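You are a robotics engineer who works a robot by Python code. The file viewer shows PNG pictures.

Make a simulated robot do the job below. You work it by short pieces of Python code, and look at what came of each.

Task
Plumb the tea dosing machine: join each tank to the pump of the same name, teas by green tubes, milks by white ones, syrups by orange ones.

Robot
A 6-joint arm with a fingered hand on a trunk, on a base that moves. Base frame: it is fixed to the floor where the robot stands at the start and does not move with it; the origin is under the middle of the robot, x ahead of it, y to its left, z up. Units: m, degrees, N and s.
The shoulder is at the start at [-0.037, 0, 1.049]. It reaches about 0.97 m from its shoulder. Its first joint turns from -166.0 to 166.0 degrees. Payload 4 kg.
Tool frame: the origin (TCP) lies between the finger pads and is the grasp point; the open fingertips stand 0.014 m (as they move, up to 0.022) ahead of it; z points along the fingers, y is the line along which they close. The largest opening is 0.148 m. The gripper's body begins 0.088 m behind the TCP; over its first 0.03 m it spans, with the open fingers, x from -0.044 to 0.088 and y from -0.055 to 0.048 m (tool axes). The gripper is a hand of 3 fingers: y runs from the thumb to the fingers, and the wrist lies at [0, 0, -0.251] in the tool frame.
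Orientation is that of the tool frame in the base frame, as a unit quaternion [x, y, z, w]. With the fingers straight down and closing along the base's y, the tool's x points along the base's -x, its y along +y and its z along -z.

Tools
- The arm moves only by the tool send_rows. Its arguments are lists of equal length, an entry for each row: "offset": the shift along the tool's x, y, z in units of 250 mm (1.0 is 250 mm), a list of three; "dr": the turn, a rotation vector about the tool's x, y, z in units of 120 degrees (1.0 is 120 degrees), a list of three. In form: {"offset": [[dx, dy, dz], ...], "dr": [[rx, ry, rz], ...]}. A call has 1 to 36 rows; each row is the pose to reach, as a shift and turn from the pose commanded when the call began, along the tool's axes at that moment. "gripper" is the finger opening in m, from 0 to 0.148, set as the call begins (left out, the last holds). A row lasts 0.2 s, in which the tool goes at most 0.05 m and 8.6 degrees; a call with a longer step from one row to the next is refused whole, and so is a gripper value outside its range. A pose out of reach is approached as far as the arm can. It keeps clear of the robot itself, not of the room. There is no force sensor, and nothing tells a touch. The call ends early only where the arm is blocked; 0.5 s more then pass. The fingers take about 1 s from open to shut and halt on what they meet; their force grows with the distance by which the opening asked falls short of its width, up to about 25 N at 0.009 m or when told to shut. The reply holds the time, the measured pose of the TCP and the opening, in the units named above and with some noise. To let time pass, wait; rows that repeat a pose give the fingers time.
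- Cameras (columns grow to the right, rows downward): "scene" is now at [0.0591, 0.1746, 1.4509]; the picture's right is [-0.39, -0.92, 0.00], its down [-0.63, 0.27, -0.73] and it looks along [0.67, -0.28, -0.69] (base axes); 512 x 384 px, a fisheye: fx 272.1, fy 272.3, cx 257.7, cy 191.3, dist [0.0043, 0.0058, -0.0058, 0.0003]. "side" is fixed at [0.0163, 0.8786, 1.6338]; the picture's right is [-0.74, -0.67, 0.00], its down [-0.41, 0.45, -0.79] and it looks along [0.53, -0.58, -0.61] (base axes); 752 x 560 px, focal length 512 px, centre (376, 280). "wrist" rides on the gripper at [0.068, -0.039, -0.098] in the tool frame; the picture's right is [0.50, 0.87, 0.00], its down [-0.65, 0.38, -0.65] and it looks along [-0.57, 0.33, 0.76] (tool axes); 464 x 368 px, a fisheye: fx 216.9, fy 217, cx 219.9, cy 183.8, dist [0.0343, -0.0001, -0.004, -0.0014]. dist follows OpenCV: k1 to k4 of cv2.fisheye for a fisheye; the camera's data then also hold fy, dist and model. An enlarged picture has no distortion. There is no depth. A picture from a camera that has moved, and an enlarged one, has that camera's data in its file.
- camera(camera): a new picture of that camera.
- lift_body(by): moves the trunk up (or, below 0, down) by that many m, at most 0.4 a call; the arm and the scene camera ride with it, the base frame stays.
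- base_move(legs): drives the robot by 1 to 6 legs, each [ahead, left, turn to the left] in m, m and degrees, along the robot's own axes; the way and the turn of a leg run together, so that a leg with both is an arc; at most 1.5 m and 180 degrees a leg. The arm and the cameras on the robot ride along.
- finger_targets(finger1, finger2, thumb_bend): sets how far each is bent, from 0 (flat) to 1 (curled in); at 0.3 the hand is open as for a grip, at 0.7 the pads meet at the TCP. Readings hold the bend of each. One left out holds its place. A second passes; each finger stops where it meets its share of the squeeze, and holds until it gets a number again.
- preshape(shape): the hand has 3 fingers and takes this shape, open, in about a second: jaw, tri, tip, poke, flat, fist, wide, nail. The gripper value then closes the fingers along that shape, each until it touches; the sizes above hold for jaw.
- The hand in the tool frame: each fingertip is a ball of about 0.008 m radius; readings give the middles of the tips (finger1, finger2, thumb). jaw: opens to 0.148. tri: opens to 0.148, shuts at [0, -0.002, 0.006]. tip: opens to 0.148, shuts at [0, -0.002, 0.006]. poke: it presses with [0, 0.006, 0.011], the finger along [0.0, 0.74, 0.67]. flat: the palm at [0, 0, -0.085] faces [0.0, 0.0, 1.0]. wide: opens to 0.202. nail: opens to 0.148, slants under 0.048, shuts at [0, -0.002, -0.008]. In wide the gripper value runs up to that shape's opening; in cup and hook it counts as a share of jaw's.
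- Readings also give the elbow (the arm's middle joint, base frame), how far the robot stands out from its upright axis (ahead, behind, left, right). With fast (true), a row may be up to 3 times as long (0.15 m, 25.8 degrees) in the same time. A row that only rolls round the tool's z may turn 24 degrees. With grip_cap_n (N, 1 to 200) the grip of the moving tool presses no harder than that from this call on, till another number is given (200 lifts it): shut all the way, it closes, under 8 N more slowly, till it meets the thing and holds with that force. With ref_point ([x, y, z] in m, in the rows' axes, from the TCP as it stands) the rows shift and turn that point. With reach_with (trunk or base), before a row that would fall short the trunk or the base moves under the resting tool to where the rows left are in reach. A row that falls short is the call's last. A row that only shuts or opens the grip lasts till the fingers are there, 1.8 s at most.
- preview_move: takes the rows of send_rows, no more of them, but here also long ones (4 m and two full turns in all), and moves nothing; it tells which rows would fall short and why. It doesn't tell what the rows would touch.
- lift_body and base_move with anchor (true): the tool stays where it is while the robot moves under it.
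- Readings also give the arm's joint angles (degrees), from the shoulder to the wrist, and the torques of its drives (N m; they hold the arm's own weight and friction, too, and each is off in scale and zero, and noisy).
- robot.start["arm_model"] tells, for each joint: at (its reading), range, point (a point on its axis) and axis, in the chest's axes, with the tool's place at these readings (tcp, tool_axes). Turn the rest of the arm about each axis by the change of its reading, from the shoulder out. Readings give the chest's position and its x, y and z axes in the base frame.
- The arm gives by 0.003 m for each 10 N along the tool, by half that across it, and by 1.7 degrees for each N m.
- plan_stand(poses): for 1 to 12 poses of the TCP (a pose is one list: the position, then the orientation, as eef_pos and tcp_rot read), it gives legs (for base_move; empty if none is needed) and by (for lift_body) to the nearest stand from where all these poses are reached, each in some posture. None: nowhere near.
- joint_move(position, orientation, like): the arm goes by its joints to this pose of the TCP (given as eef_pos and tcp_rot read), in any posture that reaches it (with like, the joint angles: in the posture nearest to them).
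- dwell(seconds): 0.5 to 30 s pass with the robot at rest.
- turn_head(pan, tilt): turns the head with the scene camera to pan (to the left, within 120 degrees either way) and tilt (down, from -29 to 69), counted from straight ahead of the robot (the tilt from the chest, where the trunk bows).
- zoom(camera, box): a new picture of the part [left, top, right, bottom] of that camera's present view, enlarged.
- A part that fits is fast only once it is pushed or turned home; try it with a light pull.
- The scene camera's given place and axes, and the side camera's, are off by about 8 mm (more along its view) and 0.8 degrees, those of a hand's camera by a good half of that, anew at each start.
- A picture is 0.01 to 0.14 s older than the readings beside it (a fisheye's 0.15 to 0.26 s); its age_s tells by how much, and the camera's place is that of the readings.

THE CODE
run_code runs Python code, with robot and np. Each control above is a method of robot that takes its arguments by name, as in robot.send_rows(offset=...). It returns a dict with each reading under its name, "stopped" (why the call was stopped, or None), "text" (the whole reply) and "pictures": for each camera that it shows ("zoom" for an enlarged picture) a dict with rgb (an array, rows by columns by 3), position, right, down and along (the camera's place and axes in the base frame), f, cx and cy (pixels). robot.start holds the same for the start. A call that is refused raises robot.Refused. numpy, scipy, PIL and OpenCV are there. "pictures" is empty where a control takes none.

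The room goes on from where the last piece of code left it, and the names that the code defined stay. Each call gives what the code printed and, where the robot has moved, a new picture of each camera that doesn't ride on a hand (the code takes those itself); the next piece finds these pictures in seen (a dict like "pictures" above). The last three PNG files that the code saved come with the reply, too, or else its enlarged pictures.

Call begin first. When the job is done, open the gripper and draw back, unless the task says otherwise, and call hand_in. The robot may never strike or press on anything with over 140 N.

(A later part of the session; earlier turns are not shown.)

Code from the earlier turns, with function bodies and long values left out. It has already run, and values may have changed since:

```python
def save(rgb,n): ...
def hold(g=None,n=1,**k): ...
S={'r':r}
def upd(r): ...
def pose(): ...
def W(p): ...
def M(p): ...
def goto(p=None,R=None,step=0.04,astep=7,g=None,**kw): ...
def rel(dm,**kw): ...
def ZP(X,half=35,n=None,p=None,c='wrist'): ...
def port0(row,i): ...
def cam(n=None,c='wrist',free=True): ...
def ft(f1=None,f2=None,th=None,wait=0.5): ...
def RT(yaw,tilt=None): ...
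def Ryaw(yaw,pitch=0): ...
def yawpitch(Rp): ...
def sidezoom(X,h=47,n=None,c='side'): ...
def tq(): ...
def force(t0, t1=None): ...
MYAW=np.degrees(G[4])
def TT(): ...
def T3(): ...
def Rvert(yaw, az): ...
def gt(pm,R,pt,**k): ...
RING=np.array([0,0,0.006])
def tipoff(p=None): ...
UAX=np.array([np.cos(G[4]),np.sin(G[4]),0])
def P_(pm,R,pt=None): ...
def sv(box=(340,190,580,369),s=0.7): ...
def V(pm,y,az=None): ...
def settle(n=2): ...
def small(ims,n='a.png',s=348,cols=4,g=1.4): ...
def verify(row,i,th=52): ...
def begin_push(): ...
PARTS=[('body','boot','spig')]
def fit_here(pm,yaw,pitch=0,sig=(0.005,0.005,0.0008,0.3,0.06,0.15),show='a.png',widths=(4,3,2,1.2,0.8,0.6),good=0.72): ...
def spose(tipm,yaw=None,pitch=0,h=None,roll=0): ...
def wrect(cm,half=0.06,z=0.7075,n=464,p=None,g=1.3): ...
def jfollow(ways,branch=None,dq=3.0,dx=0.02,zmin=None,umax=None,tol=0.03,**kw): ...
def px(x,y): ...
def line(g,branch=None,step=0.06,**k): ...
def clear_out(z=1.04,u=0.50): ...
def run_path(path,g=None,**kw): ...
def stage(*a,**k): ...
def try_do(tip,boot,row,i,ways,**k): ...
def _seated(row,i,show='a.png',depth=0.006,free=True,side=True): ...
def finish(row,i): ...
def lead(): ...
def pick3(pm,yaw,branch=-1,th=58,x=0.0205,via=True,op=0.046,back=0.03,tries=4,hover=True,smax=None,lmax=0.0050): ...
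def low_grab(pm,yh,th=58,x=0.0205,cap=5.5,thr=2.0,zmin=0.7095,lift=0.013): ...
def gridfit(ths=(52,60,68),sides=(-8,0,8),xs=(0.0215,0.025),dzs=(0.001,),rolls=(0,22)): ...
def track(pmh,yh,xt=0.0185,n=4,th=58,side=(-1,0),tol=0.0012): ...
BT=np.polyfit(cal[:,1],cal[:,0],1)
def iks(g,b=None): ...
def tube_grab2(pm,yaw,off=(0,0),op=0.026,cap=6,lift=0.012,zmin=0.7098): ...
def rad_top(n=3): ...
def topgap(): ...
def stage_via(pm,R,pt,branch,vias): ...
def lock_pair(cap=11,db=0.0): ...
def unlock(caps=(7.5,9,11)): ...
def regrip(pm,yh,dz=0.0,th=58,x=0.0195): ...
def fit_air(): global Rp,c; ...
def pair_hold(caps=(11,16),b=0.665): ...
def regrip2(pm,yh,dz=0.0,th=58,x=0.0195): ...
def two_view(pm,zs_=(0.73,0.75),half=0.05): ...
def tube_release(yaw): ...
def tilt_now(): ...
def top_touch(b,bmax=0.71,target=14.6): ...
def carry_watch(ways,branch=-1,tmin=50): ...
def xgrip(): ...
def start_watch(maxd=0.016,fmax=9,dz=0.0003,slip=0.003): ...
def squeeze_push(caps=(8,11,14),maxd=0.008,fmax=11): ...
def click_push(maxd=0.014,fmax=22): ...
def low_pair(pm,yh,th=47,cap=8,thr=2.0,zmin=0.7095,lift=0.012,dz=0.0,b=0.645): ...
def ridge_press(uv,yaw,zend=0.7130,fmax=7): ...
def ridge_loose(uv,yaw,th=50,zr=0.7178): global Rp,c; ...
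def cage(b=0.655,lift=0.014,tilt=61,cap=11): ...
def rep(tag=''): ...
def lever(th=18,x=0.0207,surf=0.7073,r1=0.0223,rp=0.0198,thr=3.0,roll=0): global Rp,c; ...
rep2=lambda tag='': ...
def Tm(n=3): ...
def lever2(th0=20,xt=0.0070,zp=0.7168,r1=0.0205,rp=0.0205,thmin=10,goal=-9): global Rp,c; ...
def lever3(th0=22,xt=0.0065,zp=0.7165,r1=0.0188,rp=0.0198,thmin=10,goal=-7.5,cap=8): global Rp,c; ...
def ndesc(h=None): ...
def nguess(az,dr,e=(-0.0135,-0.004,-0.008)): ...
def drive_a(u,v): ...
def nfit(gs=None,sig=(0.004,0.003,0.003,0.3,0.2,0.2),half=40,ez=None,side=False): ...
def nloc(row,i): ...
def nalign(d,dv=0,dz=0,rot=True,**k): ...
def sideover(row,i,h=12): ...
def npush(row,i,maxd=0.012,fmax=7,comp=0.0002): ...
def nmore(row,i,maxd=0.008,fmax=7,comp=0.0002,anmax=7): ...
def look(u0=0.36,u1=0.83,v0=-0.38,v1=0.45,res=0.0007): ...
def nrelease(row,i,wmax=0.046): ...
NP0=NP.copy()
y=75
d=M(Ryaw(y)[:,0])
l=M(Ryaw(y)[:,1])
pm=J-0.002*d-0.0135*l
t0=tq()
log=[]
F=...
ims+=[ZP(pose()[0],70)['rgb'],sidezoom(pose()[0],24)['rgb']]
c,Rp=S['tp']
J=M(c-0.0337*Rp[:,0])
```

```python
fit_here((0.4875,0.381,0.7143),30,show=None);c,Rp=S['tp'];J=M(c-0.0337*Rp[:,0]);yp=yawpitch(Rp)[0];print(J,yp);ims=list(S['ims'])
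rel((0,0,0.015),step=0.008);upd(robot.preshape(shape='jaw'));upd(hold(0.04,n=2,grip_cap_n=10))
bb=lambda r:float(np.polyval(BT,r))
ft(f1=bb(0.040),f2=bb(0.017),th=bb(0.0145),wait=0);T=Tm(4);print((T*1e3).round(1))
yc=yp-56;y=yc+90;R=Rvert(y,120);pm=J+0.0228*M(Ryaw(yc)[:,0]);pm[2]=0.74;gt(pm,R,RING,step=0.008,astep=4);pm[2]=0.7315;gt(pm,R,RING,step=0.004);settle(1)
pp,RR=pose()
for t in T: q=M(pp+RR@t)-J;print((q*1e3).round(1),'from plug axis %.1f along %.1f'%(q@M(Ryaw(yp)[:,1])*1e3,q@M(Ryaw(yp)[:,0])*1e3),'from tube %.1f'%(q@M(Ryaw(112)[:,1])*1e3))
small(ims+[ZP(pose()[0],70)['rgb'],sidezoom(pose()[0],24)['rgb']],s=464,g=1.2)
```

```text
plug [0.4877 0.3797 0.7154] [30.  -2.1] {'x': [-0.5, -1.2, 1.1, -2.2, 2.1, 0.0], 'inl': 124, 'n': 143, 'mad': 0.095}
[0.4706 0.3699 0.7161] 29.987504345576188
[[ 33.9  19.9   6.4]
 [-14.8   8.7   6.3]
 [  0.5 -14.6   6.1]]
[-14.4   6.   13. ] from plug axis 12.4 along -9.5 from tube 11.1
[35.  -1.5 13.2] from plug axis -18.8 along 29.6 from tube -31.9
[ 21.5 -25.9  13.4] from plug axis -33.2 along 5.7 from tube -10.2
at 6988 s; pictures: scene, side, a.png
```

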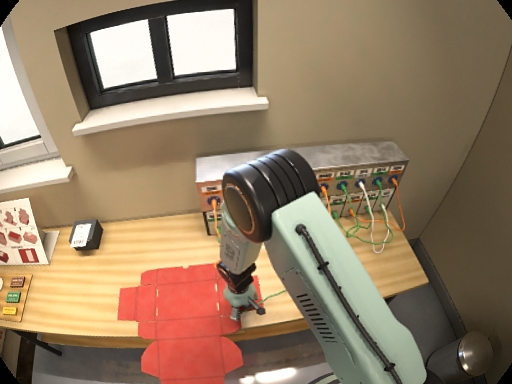

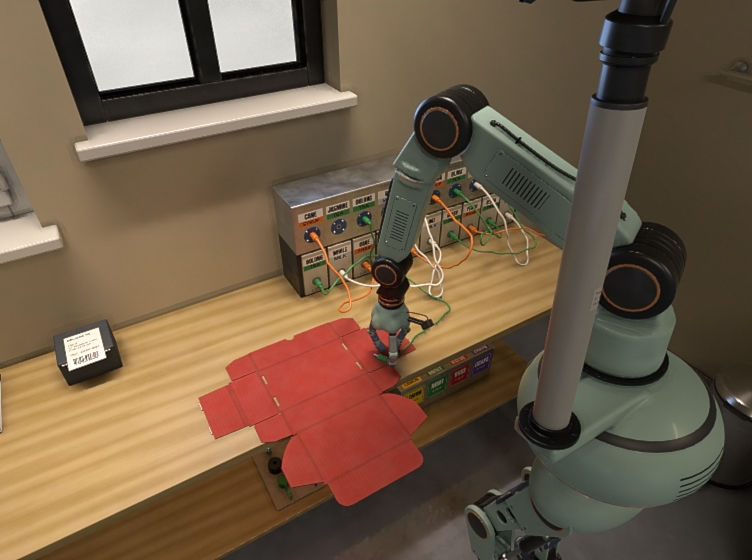

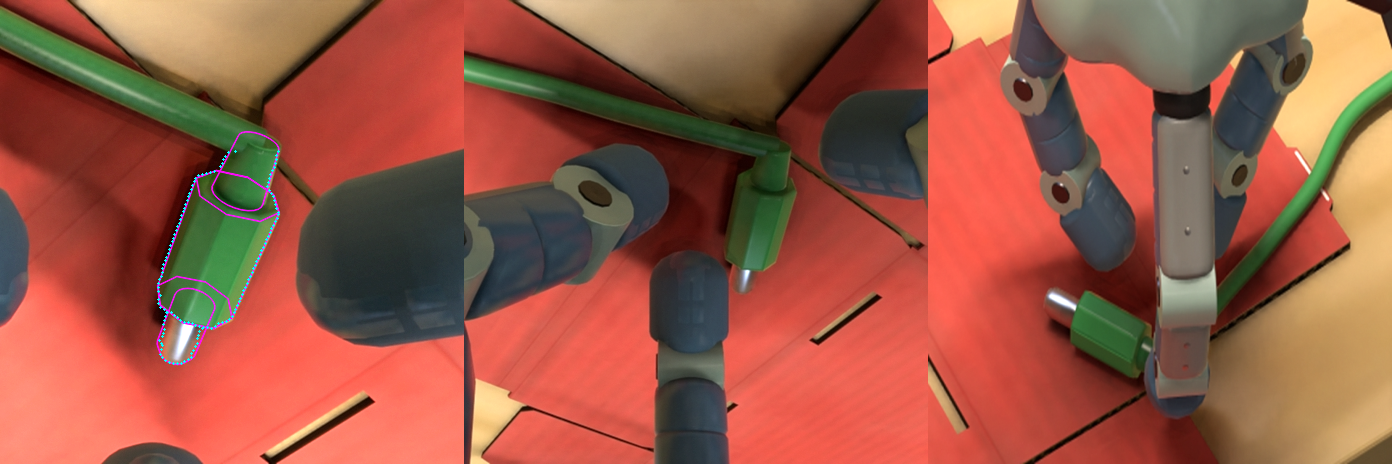

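```python
t0=tq();log=[]
for z in [0.728,0.725,0.722,0.7195,0.718,0.717,0.7162,0.7155,0.7148]:
    pm[2]=z;gt(pm,R,RING);upd(hold(n=1));F=force(t0);log.append((z,round(float(F[2]),1)))
    if F[2]>1.5: break
print(log);ims=[ZP(pose()[0],70)['rgb']]
if pm[2]<0.7185:
    if F[2]>1.5: rel((0,0,0.0007))
    for r_ in (0.032,0.026,0.020,0.0145):
        ft(f1=bb(r_),wait=0);ims.append(ZP(pose()[0],70)['rgb']);print(r_,np.round(np.linalg.norm(TT()[:,:2],axis=1)*1e3,1),force(t0).round(1))
small(ims,s=348,g=1.2)
```

```text
[(0.728, -1.4), (0.725, -1.0), (0.722, -0.1), (0.7195, 0.5), (0.718, -0.3), (0.717, -0.1), (0.7162, 2.4)]
0.032 [32.6 17.4 14.6] [ 0.  -0.2 -0. ]
0.026 [27.5 17.4 16.5] [ 0.1  0.2 -0.3]
0.02 [18.8 17.4 14.9] [ 0.1 -0.   1.1]
0.0145 [15.8 17.4 16.2] [-0.3 -0.   0.9]
at 6999 s; pictures: scene, side, a.png
```

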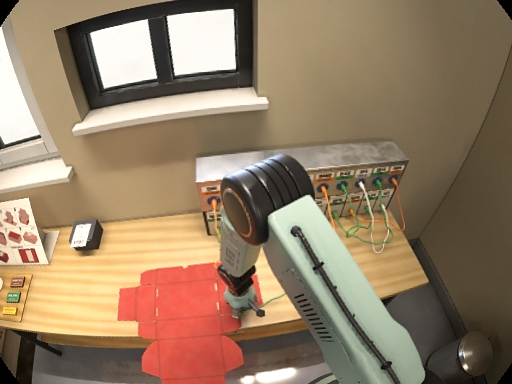

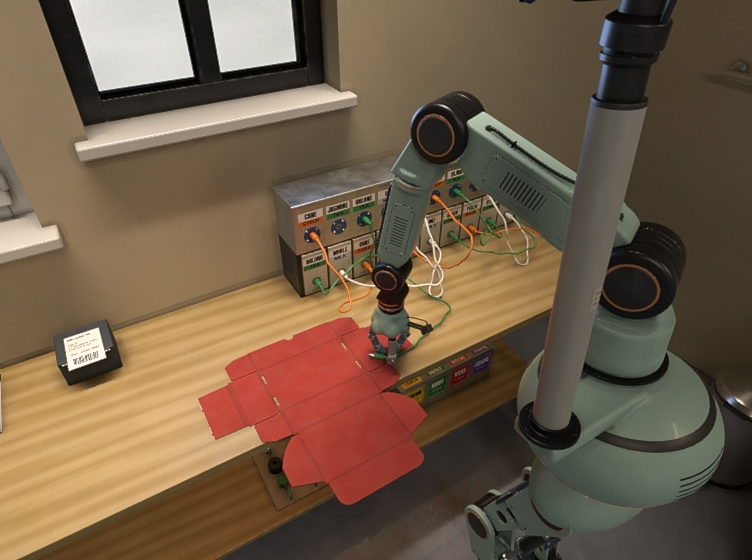

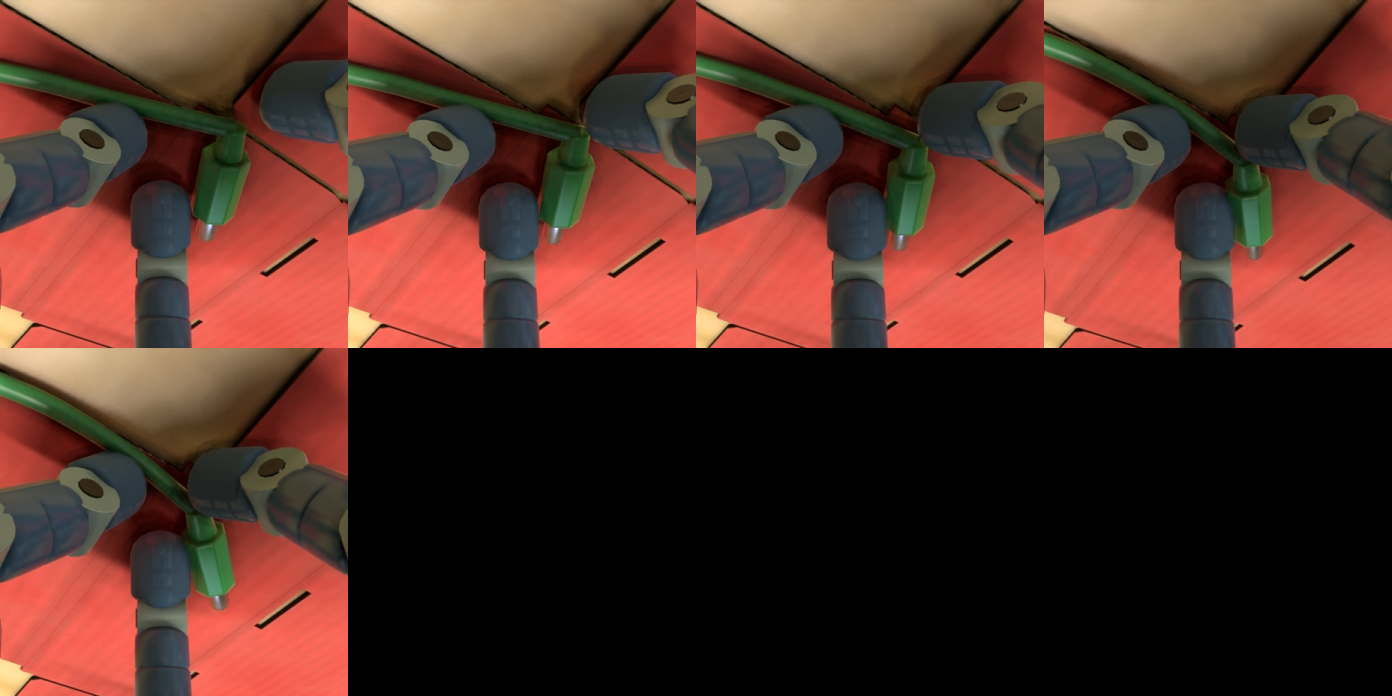

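```python
ims=[]
for k in [dict(f2=bb(0.0155),th=bb(0.012)),dict(f1=bb(0.011)),dict(f1=bb(0.008))]:
    ft(wait=0,**k);ims.append(ZP(pose()[0],60)['rgb']);print(np.round(np.linalg.norm(TT()[:,:2],axis=1)*1e3,1),force(t0).round(1))
upd(hold(0.03,n=4));ims.append(ZP(pose()[0],70)['rgb']);rel((0,0,0.03),step=0.008);upd(hold(0.045,n=2));settle(1)
ims.append(wrect(pm,0.06,0.7135,p=cam()));ims.append(wrect(pm,0.06,0.7135,p=sidezoom(W(pm),40)));print(pm);small(ims,s=400,g=1.1)
```

```text
[16.7 15.1 10.7] [ 0.1 -0.4  1.1]
[12.8 15.1 11.3] [-1.4  0.1  2.3]
[ 9.7 18.1 11.3] [-1.   0.4  3.9]
[0.4911 0.3599 0.7162]
at 7006 s; pictures: scene, side, a.png
```

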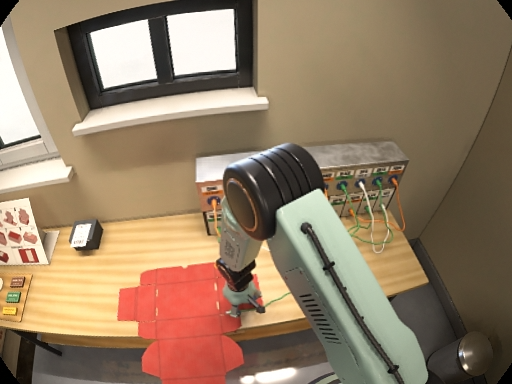

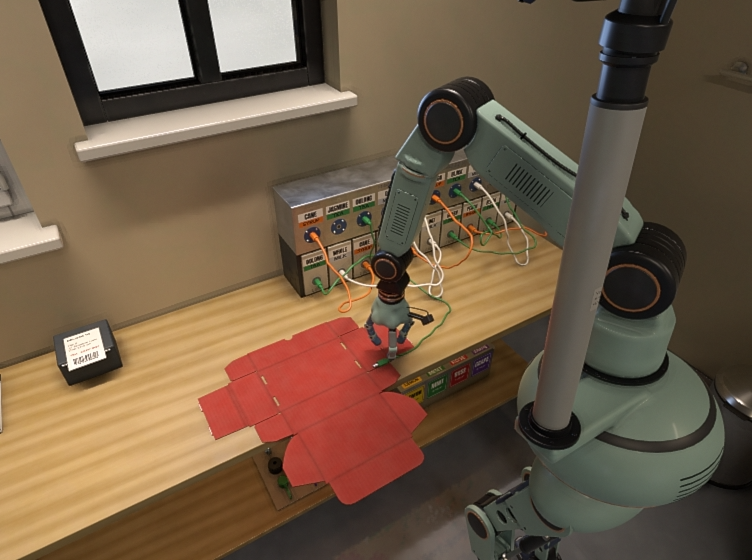

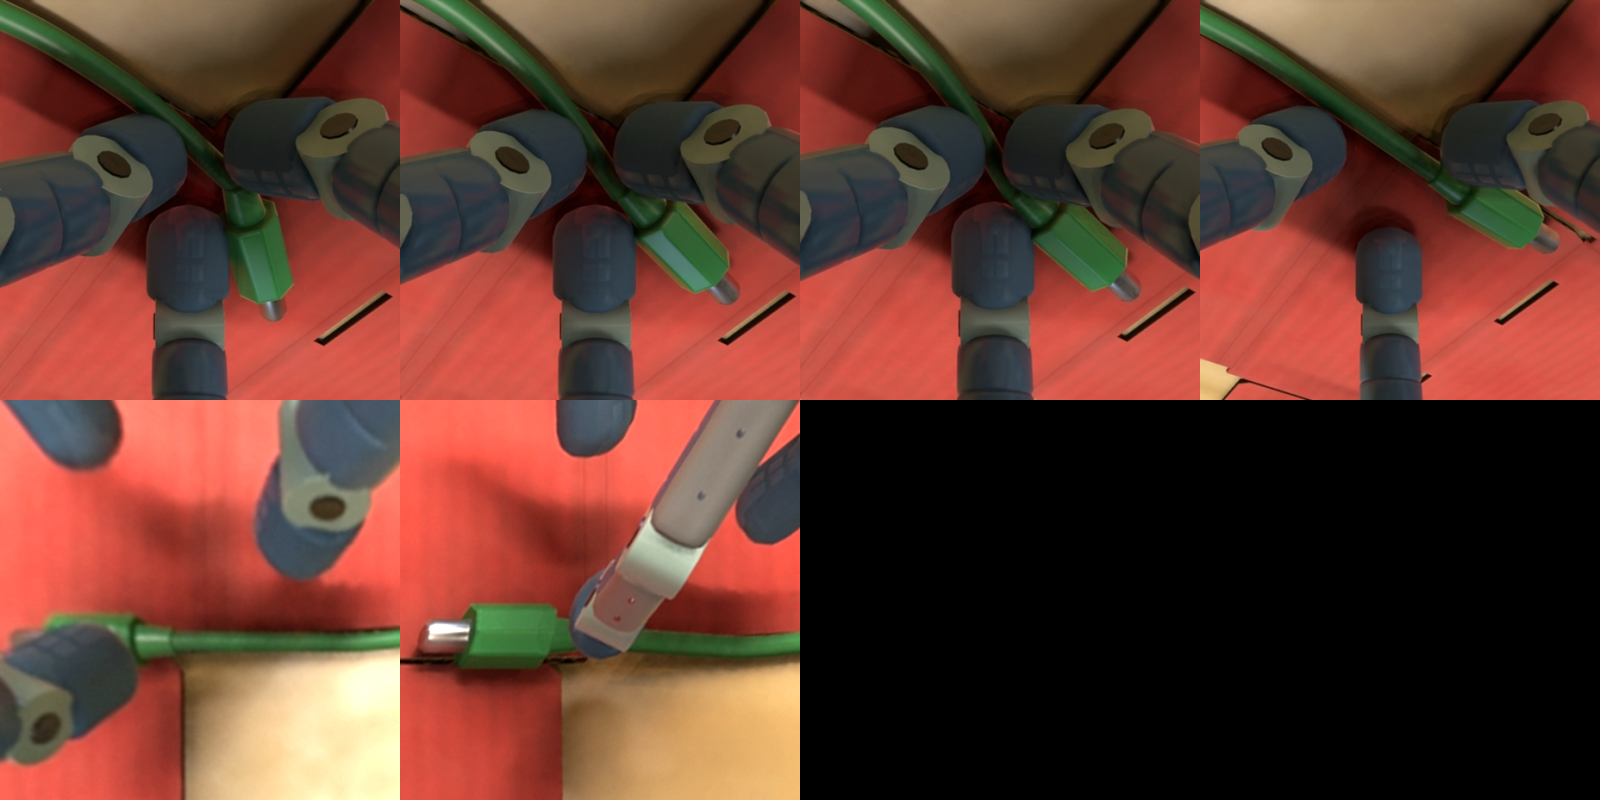

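```python
NP=NP0.copy();S['az']=180;rel((0,0,0.03),step=0.01);upd(robot.preshape(shape='nail'));upd(hold(0.04,n=1));print(iks(V((0.48,0.355,0.715),90)))
jfollow([V((0.487,0.357,0.765),90)],1,dq=3,dx=0.02);settle(2)
fit_here((0.48,0.388,0.7143),90,show=None);c,Rp=S['tp'];J=M(c-0.0337*Rp[:,0]);print(J)
small(S['ims']+[wrect(J,0.06,0.7135,p=cam())],s=464,g=1)
```

```text
[[-25, 58, 0, 111, -17, 7, -138]]
plug [0.4787 0.3878 0.7155] [91.4 -1.7] {'x': [-0.2, 1.6, 0.7, -26.5, 1.9, 1.1], 'inl': 110, 'n': 128, 'mad': 0.071}
[0.4792 0.3681 0.7161]
at 7016 s; pictures: scene, side, a.png
```

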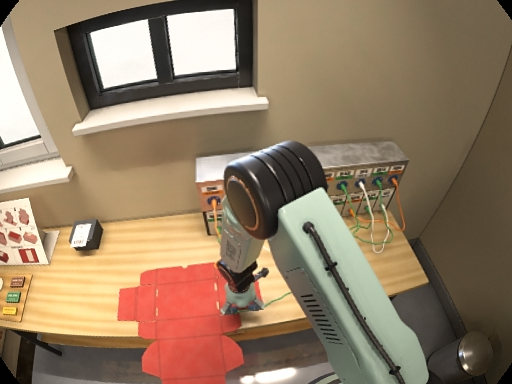

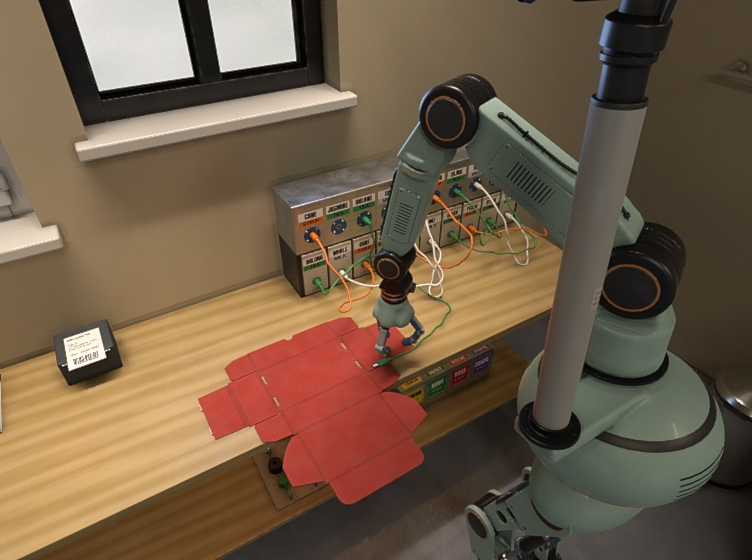

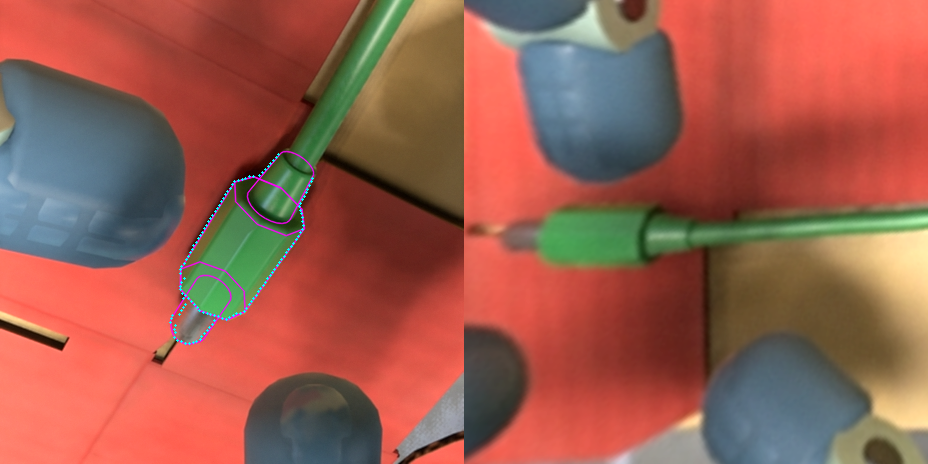

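```python
y=93;pm=M(c)-0.0478*M(Ryaw(91.4)[:,0])+[0.0004,0,0]
w=tube_grab2(pm,y,op=0.026,cap=8,lift=0.014,zmin=0.7159);print(T3());ims=list(S['ims']);S['ez']=-0.0058
ims+=nfit([nguess(a,0,e=(-0.014,-0.003,-0.0058)) for a in(178,190)]);small(ims+[sidezoom(pose()[0],30)['rgb']],s=400,g=1.1)
```

```text
[(0.718, -1.0), (0.716, -0.5)] width 0.0024 0.0024
[[-2.8, -7.3, -8.5], [-4.9, 9.1, -6.4], [10.0, -0.8, -6.8]]
az 186.6 droop -4.0 boot end [-15.   -4.4  -6.7] tip [-62.1  -9.8 -10.1] 167 176 0.075 | world [86.3  3.9] 0.0024
at 7025 s; pictures: scene, side, a.png
```

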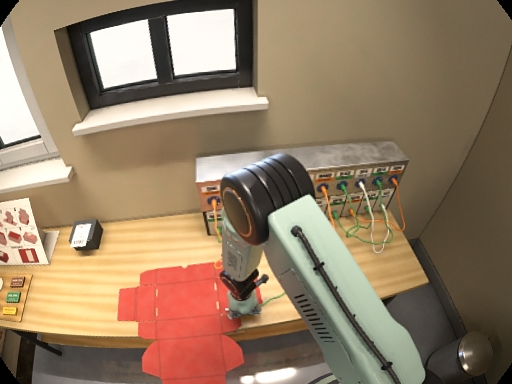

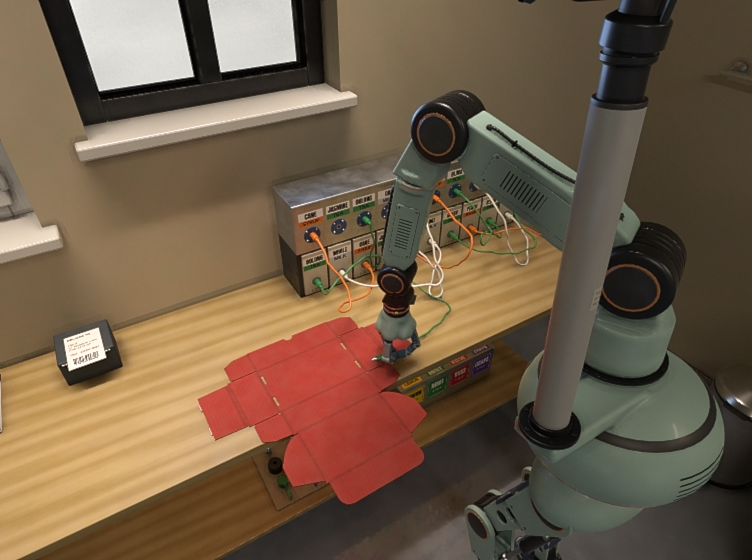

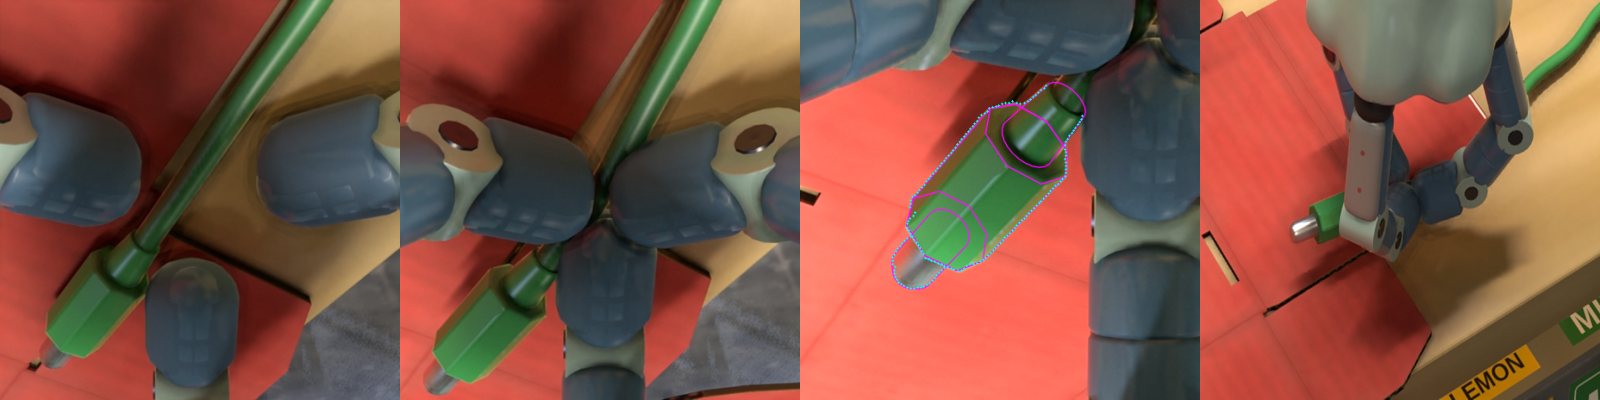

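```python
S['ez']=-0.0065;ims=[];sims=[]
for w in [(0.505,0.40,0.745,85),(0.53,0.43,0.76,70),(0.55,0.41,0.83,50),(0.58,0.37,0.90,25)]:
    jfollow([V(w[:3],w[3])],1,dq=2.2,dx=0.012);settle(1);ims+=nfit();sims.append(sv((320,200,500,370),0.5))
    if S['r']['width']<0.001 or S['info']['inl']<70: break
small(ims,s=348,g=1);save(np.hstack(sims),'b.png')
```

```text
az 186.1 droop -3.3 boot end [-15.1  -4.4  -7. ] tip [-62.3  -9.5  -9.7] 165 174 0.048 | world [79.1  3.2] 0.0024
az 185.4 droop -3.1 boot end [-15.3  -4.1  -6.9] tip [-62.5  -8.6  -9.5] 158 170 0.05 | world [64.4  3. ] 0.0021
az 184.0 droop -3.7 boot end [-15.5  -3.8  -6.7] tip [-62.8  -7.2  -9.7] 143 173 0.08 | world [45.7  3.9] 0.0021
az 182.3 droop -4.5 boot end [-15.2  -4.   -7. ] tip [-62.5  -5.8 -10.7] 168 168 0.047 | world [22.9  4.5] 0.002
at 7034 s; pictures: scene, side, a.png, b.png
```

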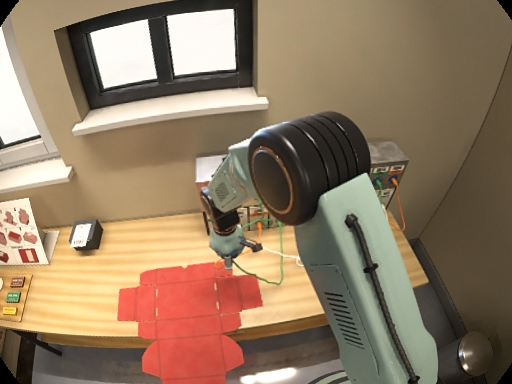

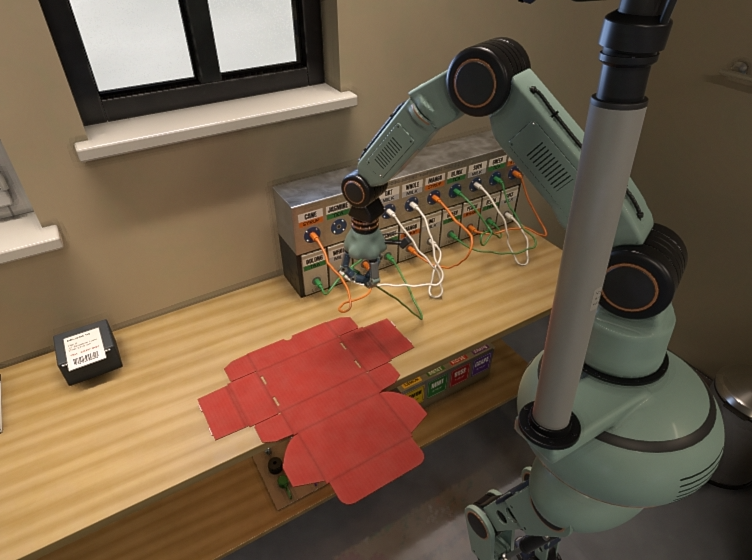

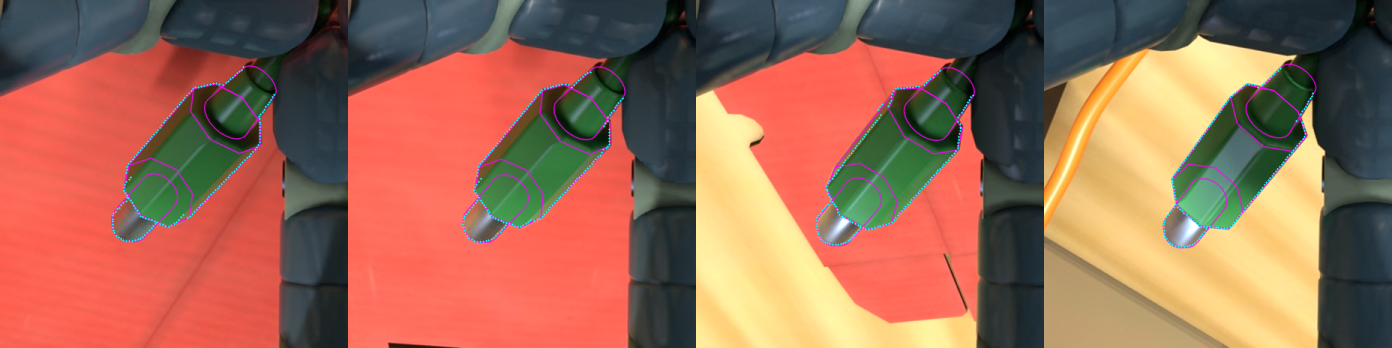

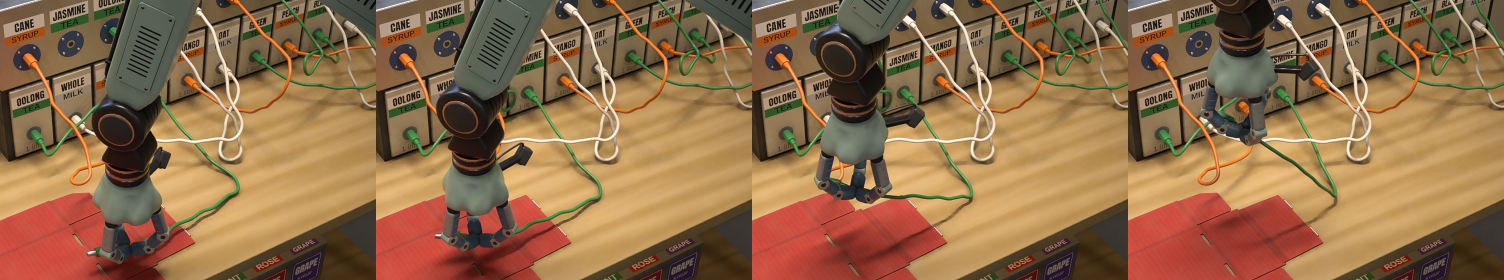

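```python
X=port0('P',1);S['noff']=np.zeros(3);ims=[]
print(iks(spose(X+UAX*0.01)),iks(spose(X+UAX*0.01,pitch=2)))
for o in [(-0.10,0.012,0.015),(-0.06,0.003,0.01),(-0.03,0,0.001)]:
    jfollow([spose(X+o,pitch=2)],1,dq=2.2,dx=0.012);settle(1);ims+=nfit()
ims.append(nloc('P',1));small(ims+[S['p']['rgb'],sidezoom(W(X-UAX*0.06),50)['rgb']],s=400,g=1);print(S['r']['joint angles'])
```

```text
[[-13, 66, 0, 43, 0, 71, -79]] [[-14, 64, 0, 47, -1, 67, -78]]
az 181.9 droop -7.5 boot end [-15.2  -3.9  -6.5] tip [-62.2  -5.4 -12.7] 138 174 0.067 | world [0.1 5. ] 0.002
az 181.5 droop -5.9 boot end [-15.   -4.2  -7.1] tip [-62.2  -5.4 -12. ] 165 175 0.067 | world [0.  0.6] 0.002
az 182.1 droop -6.1 boot end [-15.2  -4.   -6.7] tip [-62.4  -5.8 -11.7] 157 174 0.062 | world [-1.  2.] 0.002
socket [-0.   0.7  0.8] 0.78 4.47 0.08 True
tipoff [-29.9  -1.1  -0.7]
[-14.1, 57.1, 0.0, 61.0, -0.1, 61.1, -76.9]
at 7040 s; pictures: scene, side, a.png
```

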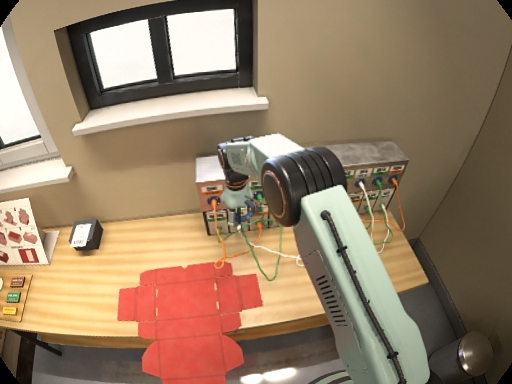

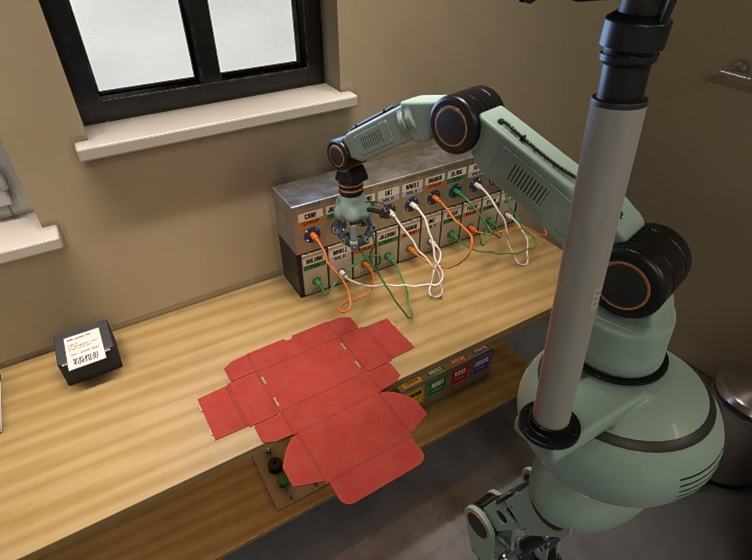

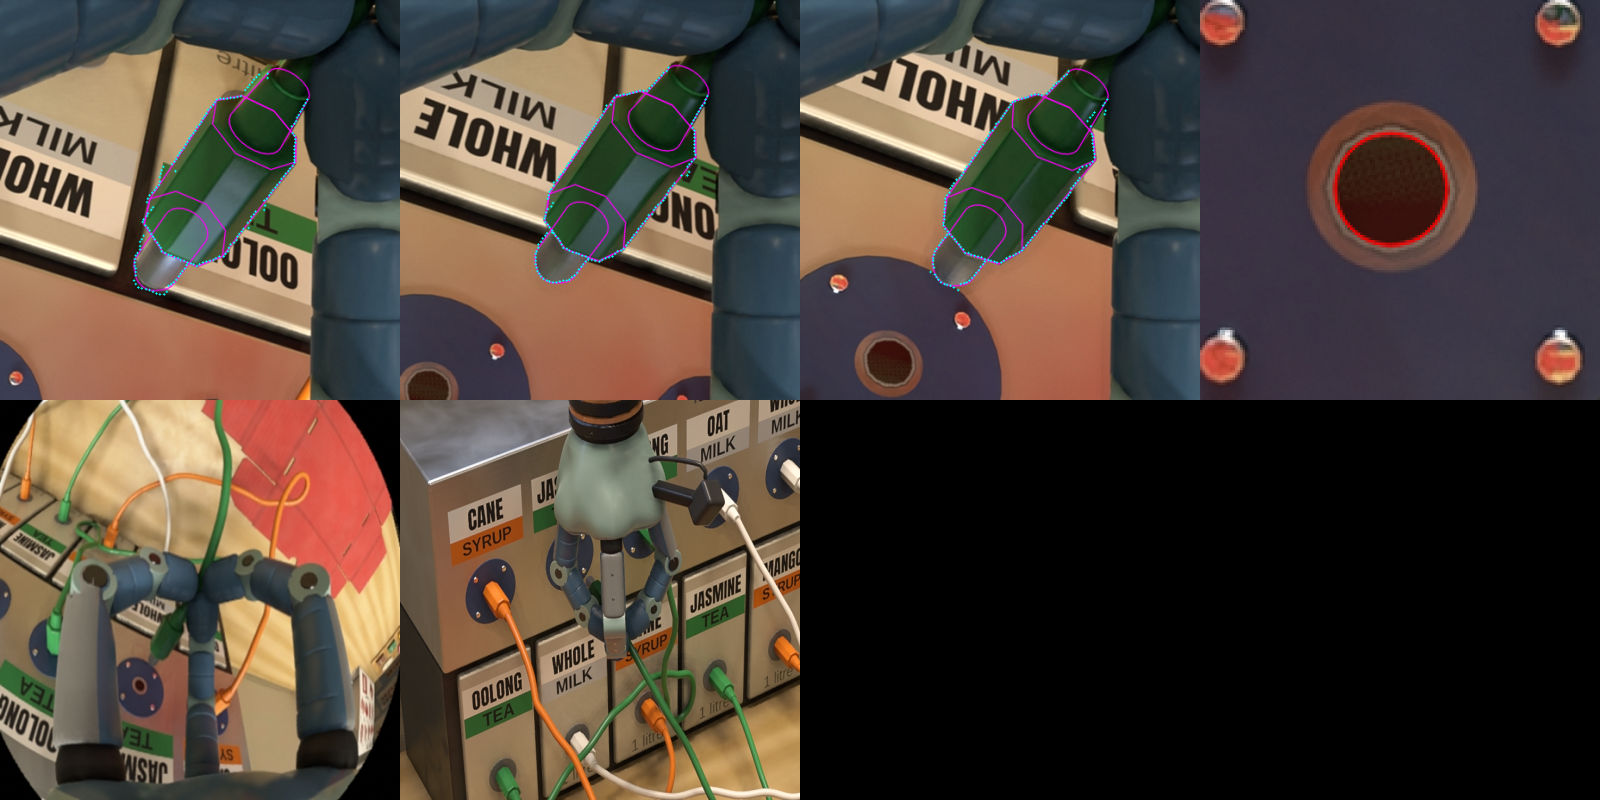

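```python
def resock(row,i): pp,RR=S['p']['tool'];S['sock_t']=RR.T@(W(port0(row,i)+S['noff'])-pp);o=tipoff();print('tipoff',(o*1e3).round(1));return o
goto(*spose(X+S['noff']-UAX*0.022,yaw=MYAW+1,pitch=3),step=0.005,astep=2);settle(2);nfit();nloc('P',1)
nalign(0.013,rot=False);settle(2);ims=list(nfit());nloc('P',1);h1=S['h'];nalign(0.005,rot=False);settle(2);ims+=nfit();o=resock('P',1)
nalign(0.003,rot=False);settle(1);PARTS[0]=('body','boot');ims+=nfit(sig=(0.002,0.0015,0.0015,0.3,0.1,0.1));PARTS[0]=('body','boot','spig');o=resock('P',1)
if np.abs(o[1:]).max()<0.0013: begin_push();ims+=nmore('P',1,maxd=0.010,fmax=4,anmax=9)
small(ims+[sidezoom(W(X-UAX*0.015),18)['rgb']],s=400,g=1.1)
```

```text
az 182.3 droop -6.1 boot end [-15.2  -4.1  -6.6] tip [-62.4  -6.  -11.7] 163 173 0.055 | world [0.5 3. ] 0.002
socket [-0.  -0.3  0.2] 0.86 4.46 0.08 True
tipoff [-22.2   0.4  -0.1]
az 182.5 droop -6.1 boot end [-15.3  -4.   -6.6] tip [-62.4  -6.1 -11.6] 140 173 0.08 | world [0.4 2.9] 0.002
socket [-0.  -0.2  0.5] 0.87 4.46 0.09 True
tipoff [-12.8  -0.5  -0.3]
az 183.0 droop -6.1 boot end [-15.2  -4.1  -6.6] tip [-62.4  -6.6 -11.6] 140 173 0.155 | world [-0.1  3. ] 0.002
tipoff [-5.8 -0.3  0.1]
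az 183.8 droop -7.0 boot end [-15.   -4.   -6.4] tip [-62.   -7.1 -12.2] 118 143 0.11 | world [-0.9  3.8] 0.002
tipoff [-2.9 -0.6  0.3]
az 183.4 droop -7.1 boot end [-14.8  -4.   -6.6] tip [-61.9  -6.8 -12.5] 126 141 0.033 | world [-0.5  3.9] 0.002
     (2, 1.2, -0.1, 0.2, -0.0) tip [-0.9 -0.5  0.8] bent 0.4
az 183.5 droop -7.0 boot end [-14.9  -4.   -6.6] tip [-61.9  -6.9 -12.5] 128 142 0.037 | world [-0.5  3.8] 0.002
     (4, 1.9, -0.1, 0.2, -0.5) tip [ 0.6 -0.4  0.6] bent 0.3
az 183.9 droop -6.8 boot end [-15.   -4.   -6.5] tip [-62.1  -7.1 -12.1] 120 143 0.109 | world [-1.   3.6] 0.002
     (6, 5.1, 0.1, 0.2, -0.5) tip [ 3.  -0.1  0.4] bent 0.2
az 183.3 droop -6.0 boot end [-14.5  -4.   -6.6] tip [-61.7  -6.7 -11.6] 125 140 0.041 | world [-0.4  2.8] 0.002
     (8, 6.6, -1.5, 0.2, -0.3) tip [ 4.5  0.1 -0.2] bent 1.2
az 182.7 droop -5.3 boot end [-14.3  -4.   -6.5] tip [-61.6  -6.2 -10.8] 121 141 0.072 | world [0.2 2.1] 0.002
     (10, 9.6, -3.7, 0.1, -0.5) tip [ 6.6  0.2 -1. ] bent 2.1
at 7049 s; pictures: scene, side, a.png
```

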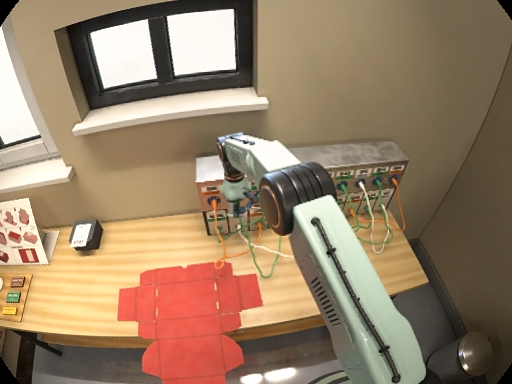

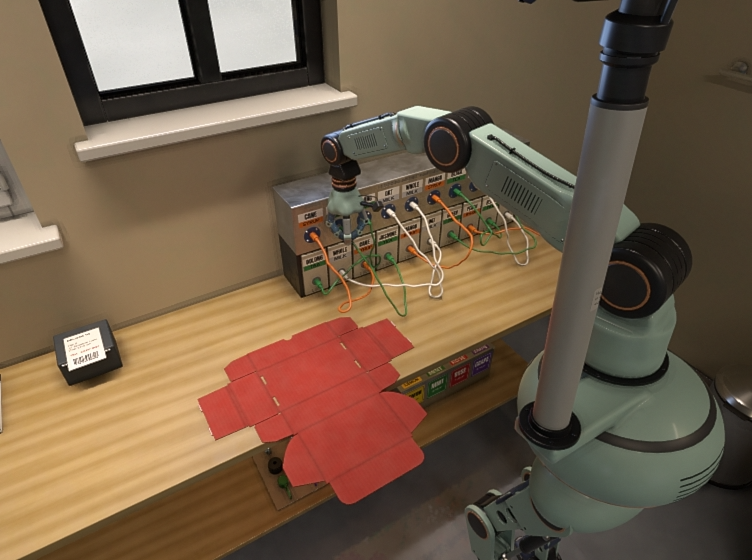

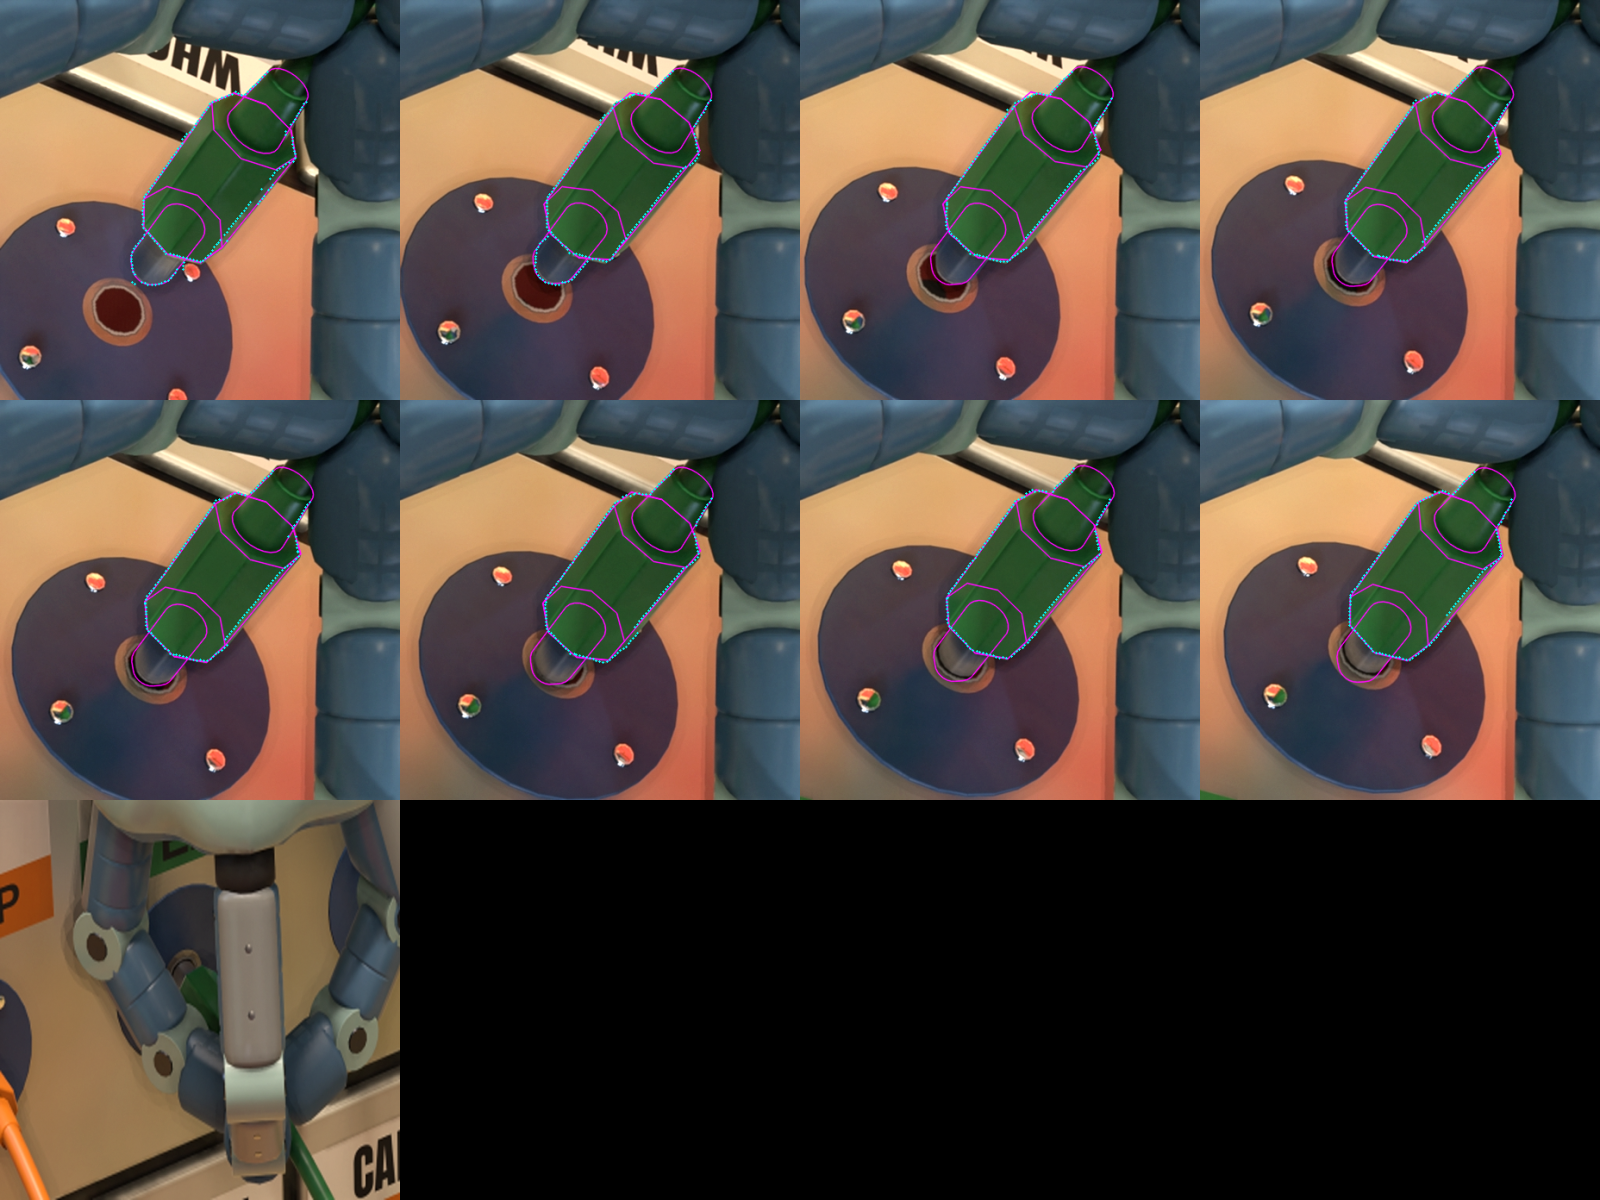

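```python
ims=nmore('P',1,maxd=0.004,fmax=5,anmax=7)
if tipoff()[0]>0.0065: ims+=nrelease('P',1,0.038)
small(ims,s=400,g=1.1)
```

```text
az 182.1 droop -5.1 boot end [-14.4  -4.1  -6.5] tip [-61.7  -5.8 -10.7] 122 140 0.078 | world [0.7 2. ] 0.0019
     (12, 10.4, -2.8, 0.1, -1.0) tip [ 8.   0.3 -0.7] bent 0.6
az 182.3 droop -5.3 boot end [-14.   -4.1  -6.5] tip [-61.3  -5.9 -10.9] 125 141 0.101 | world [0.6 2.1] 0.0019
     (14, 13.2, -5.5, -0.0, -0.7) tip [ 9.9  0.6 -0.5] bent 0.4
0.013 [ 0.   0.2 -0.2]
0.027 [-0.  -0.   0.1]
0.038 [-0.2  0.1  0.5]
[-0.4  0.1  0.9]
[-0.5  0.1  0.9]
at 7062 s; pictures: scene, side, a.png
```

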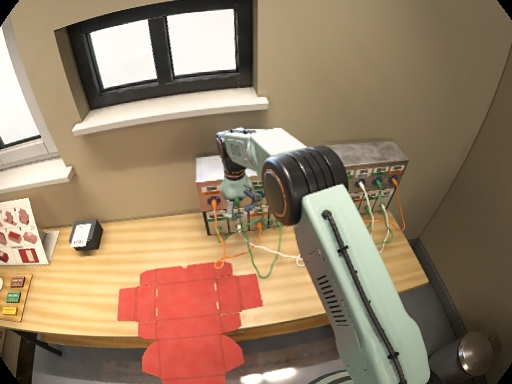

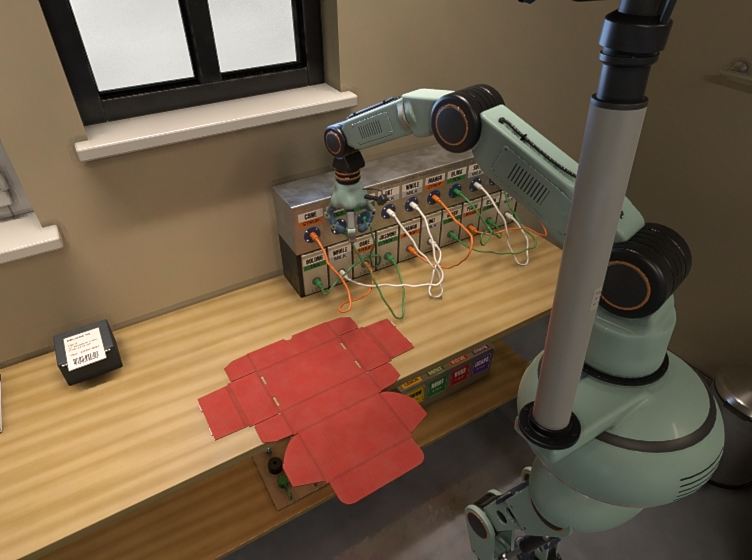

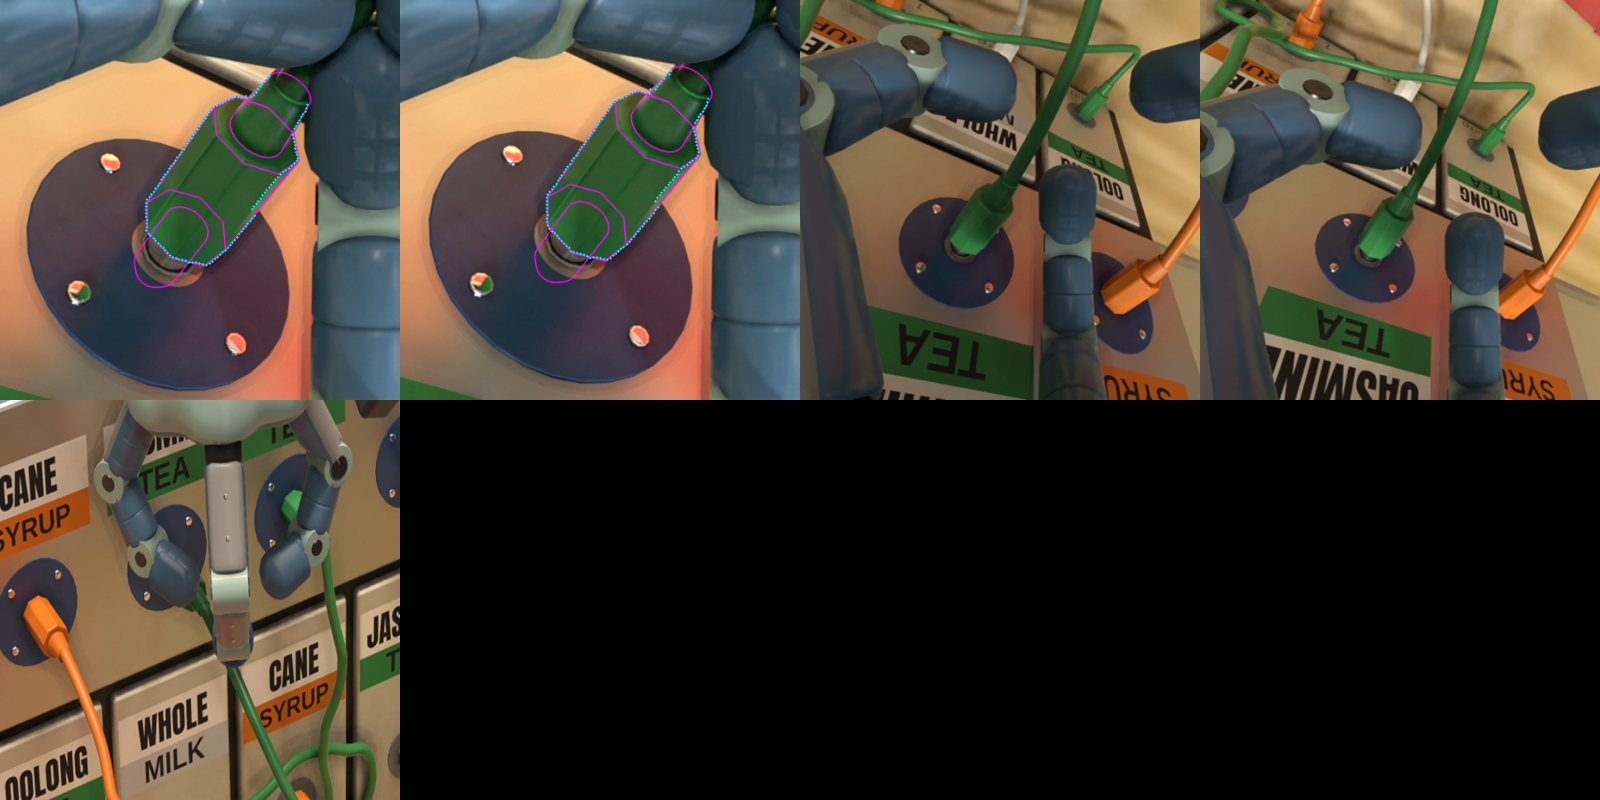

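```python
rel((-0.03,0,0.05),step=0.015);clear_out();upd(robot.preshape(shape='jaw'));upd(hold(0.042,n=1))
stage(X,RT(MYAW,52),RING,-1);line(P_(X+[-0.07,0,0.05],RT(MYAW,52),RING),-1);settle(1)
c,Rq=verify('P',1);small(S['ims']+[sidezoom(W(X)-W(UAX)*0.06,50)['rgb'],cam()['rgb']],s=464,g=1.1)
```

```text
body front to face 6.5 mm v,z [-0.2 -0.3] [0.2 1.6] {'x': [-3.5, -0.4, -0.7, -6.5, -1.7, 0.4], 'inl': 121, 'n': 123, 'mad': 0.054}
at 7080 s; pictures: scene, side, a.png
```

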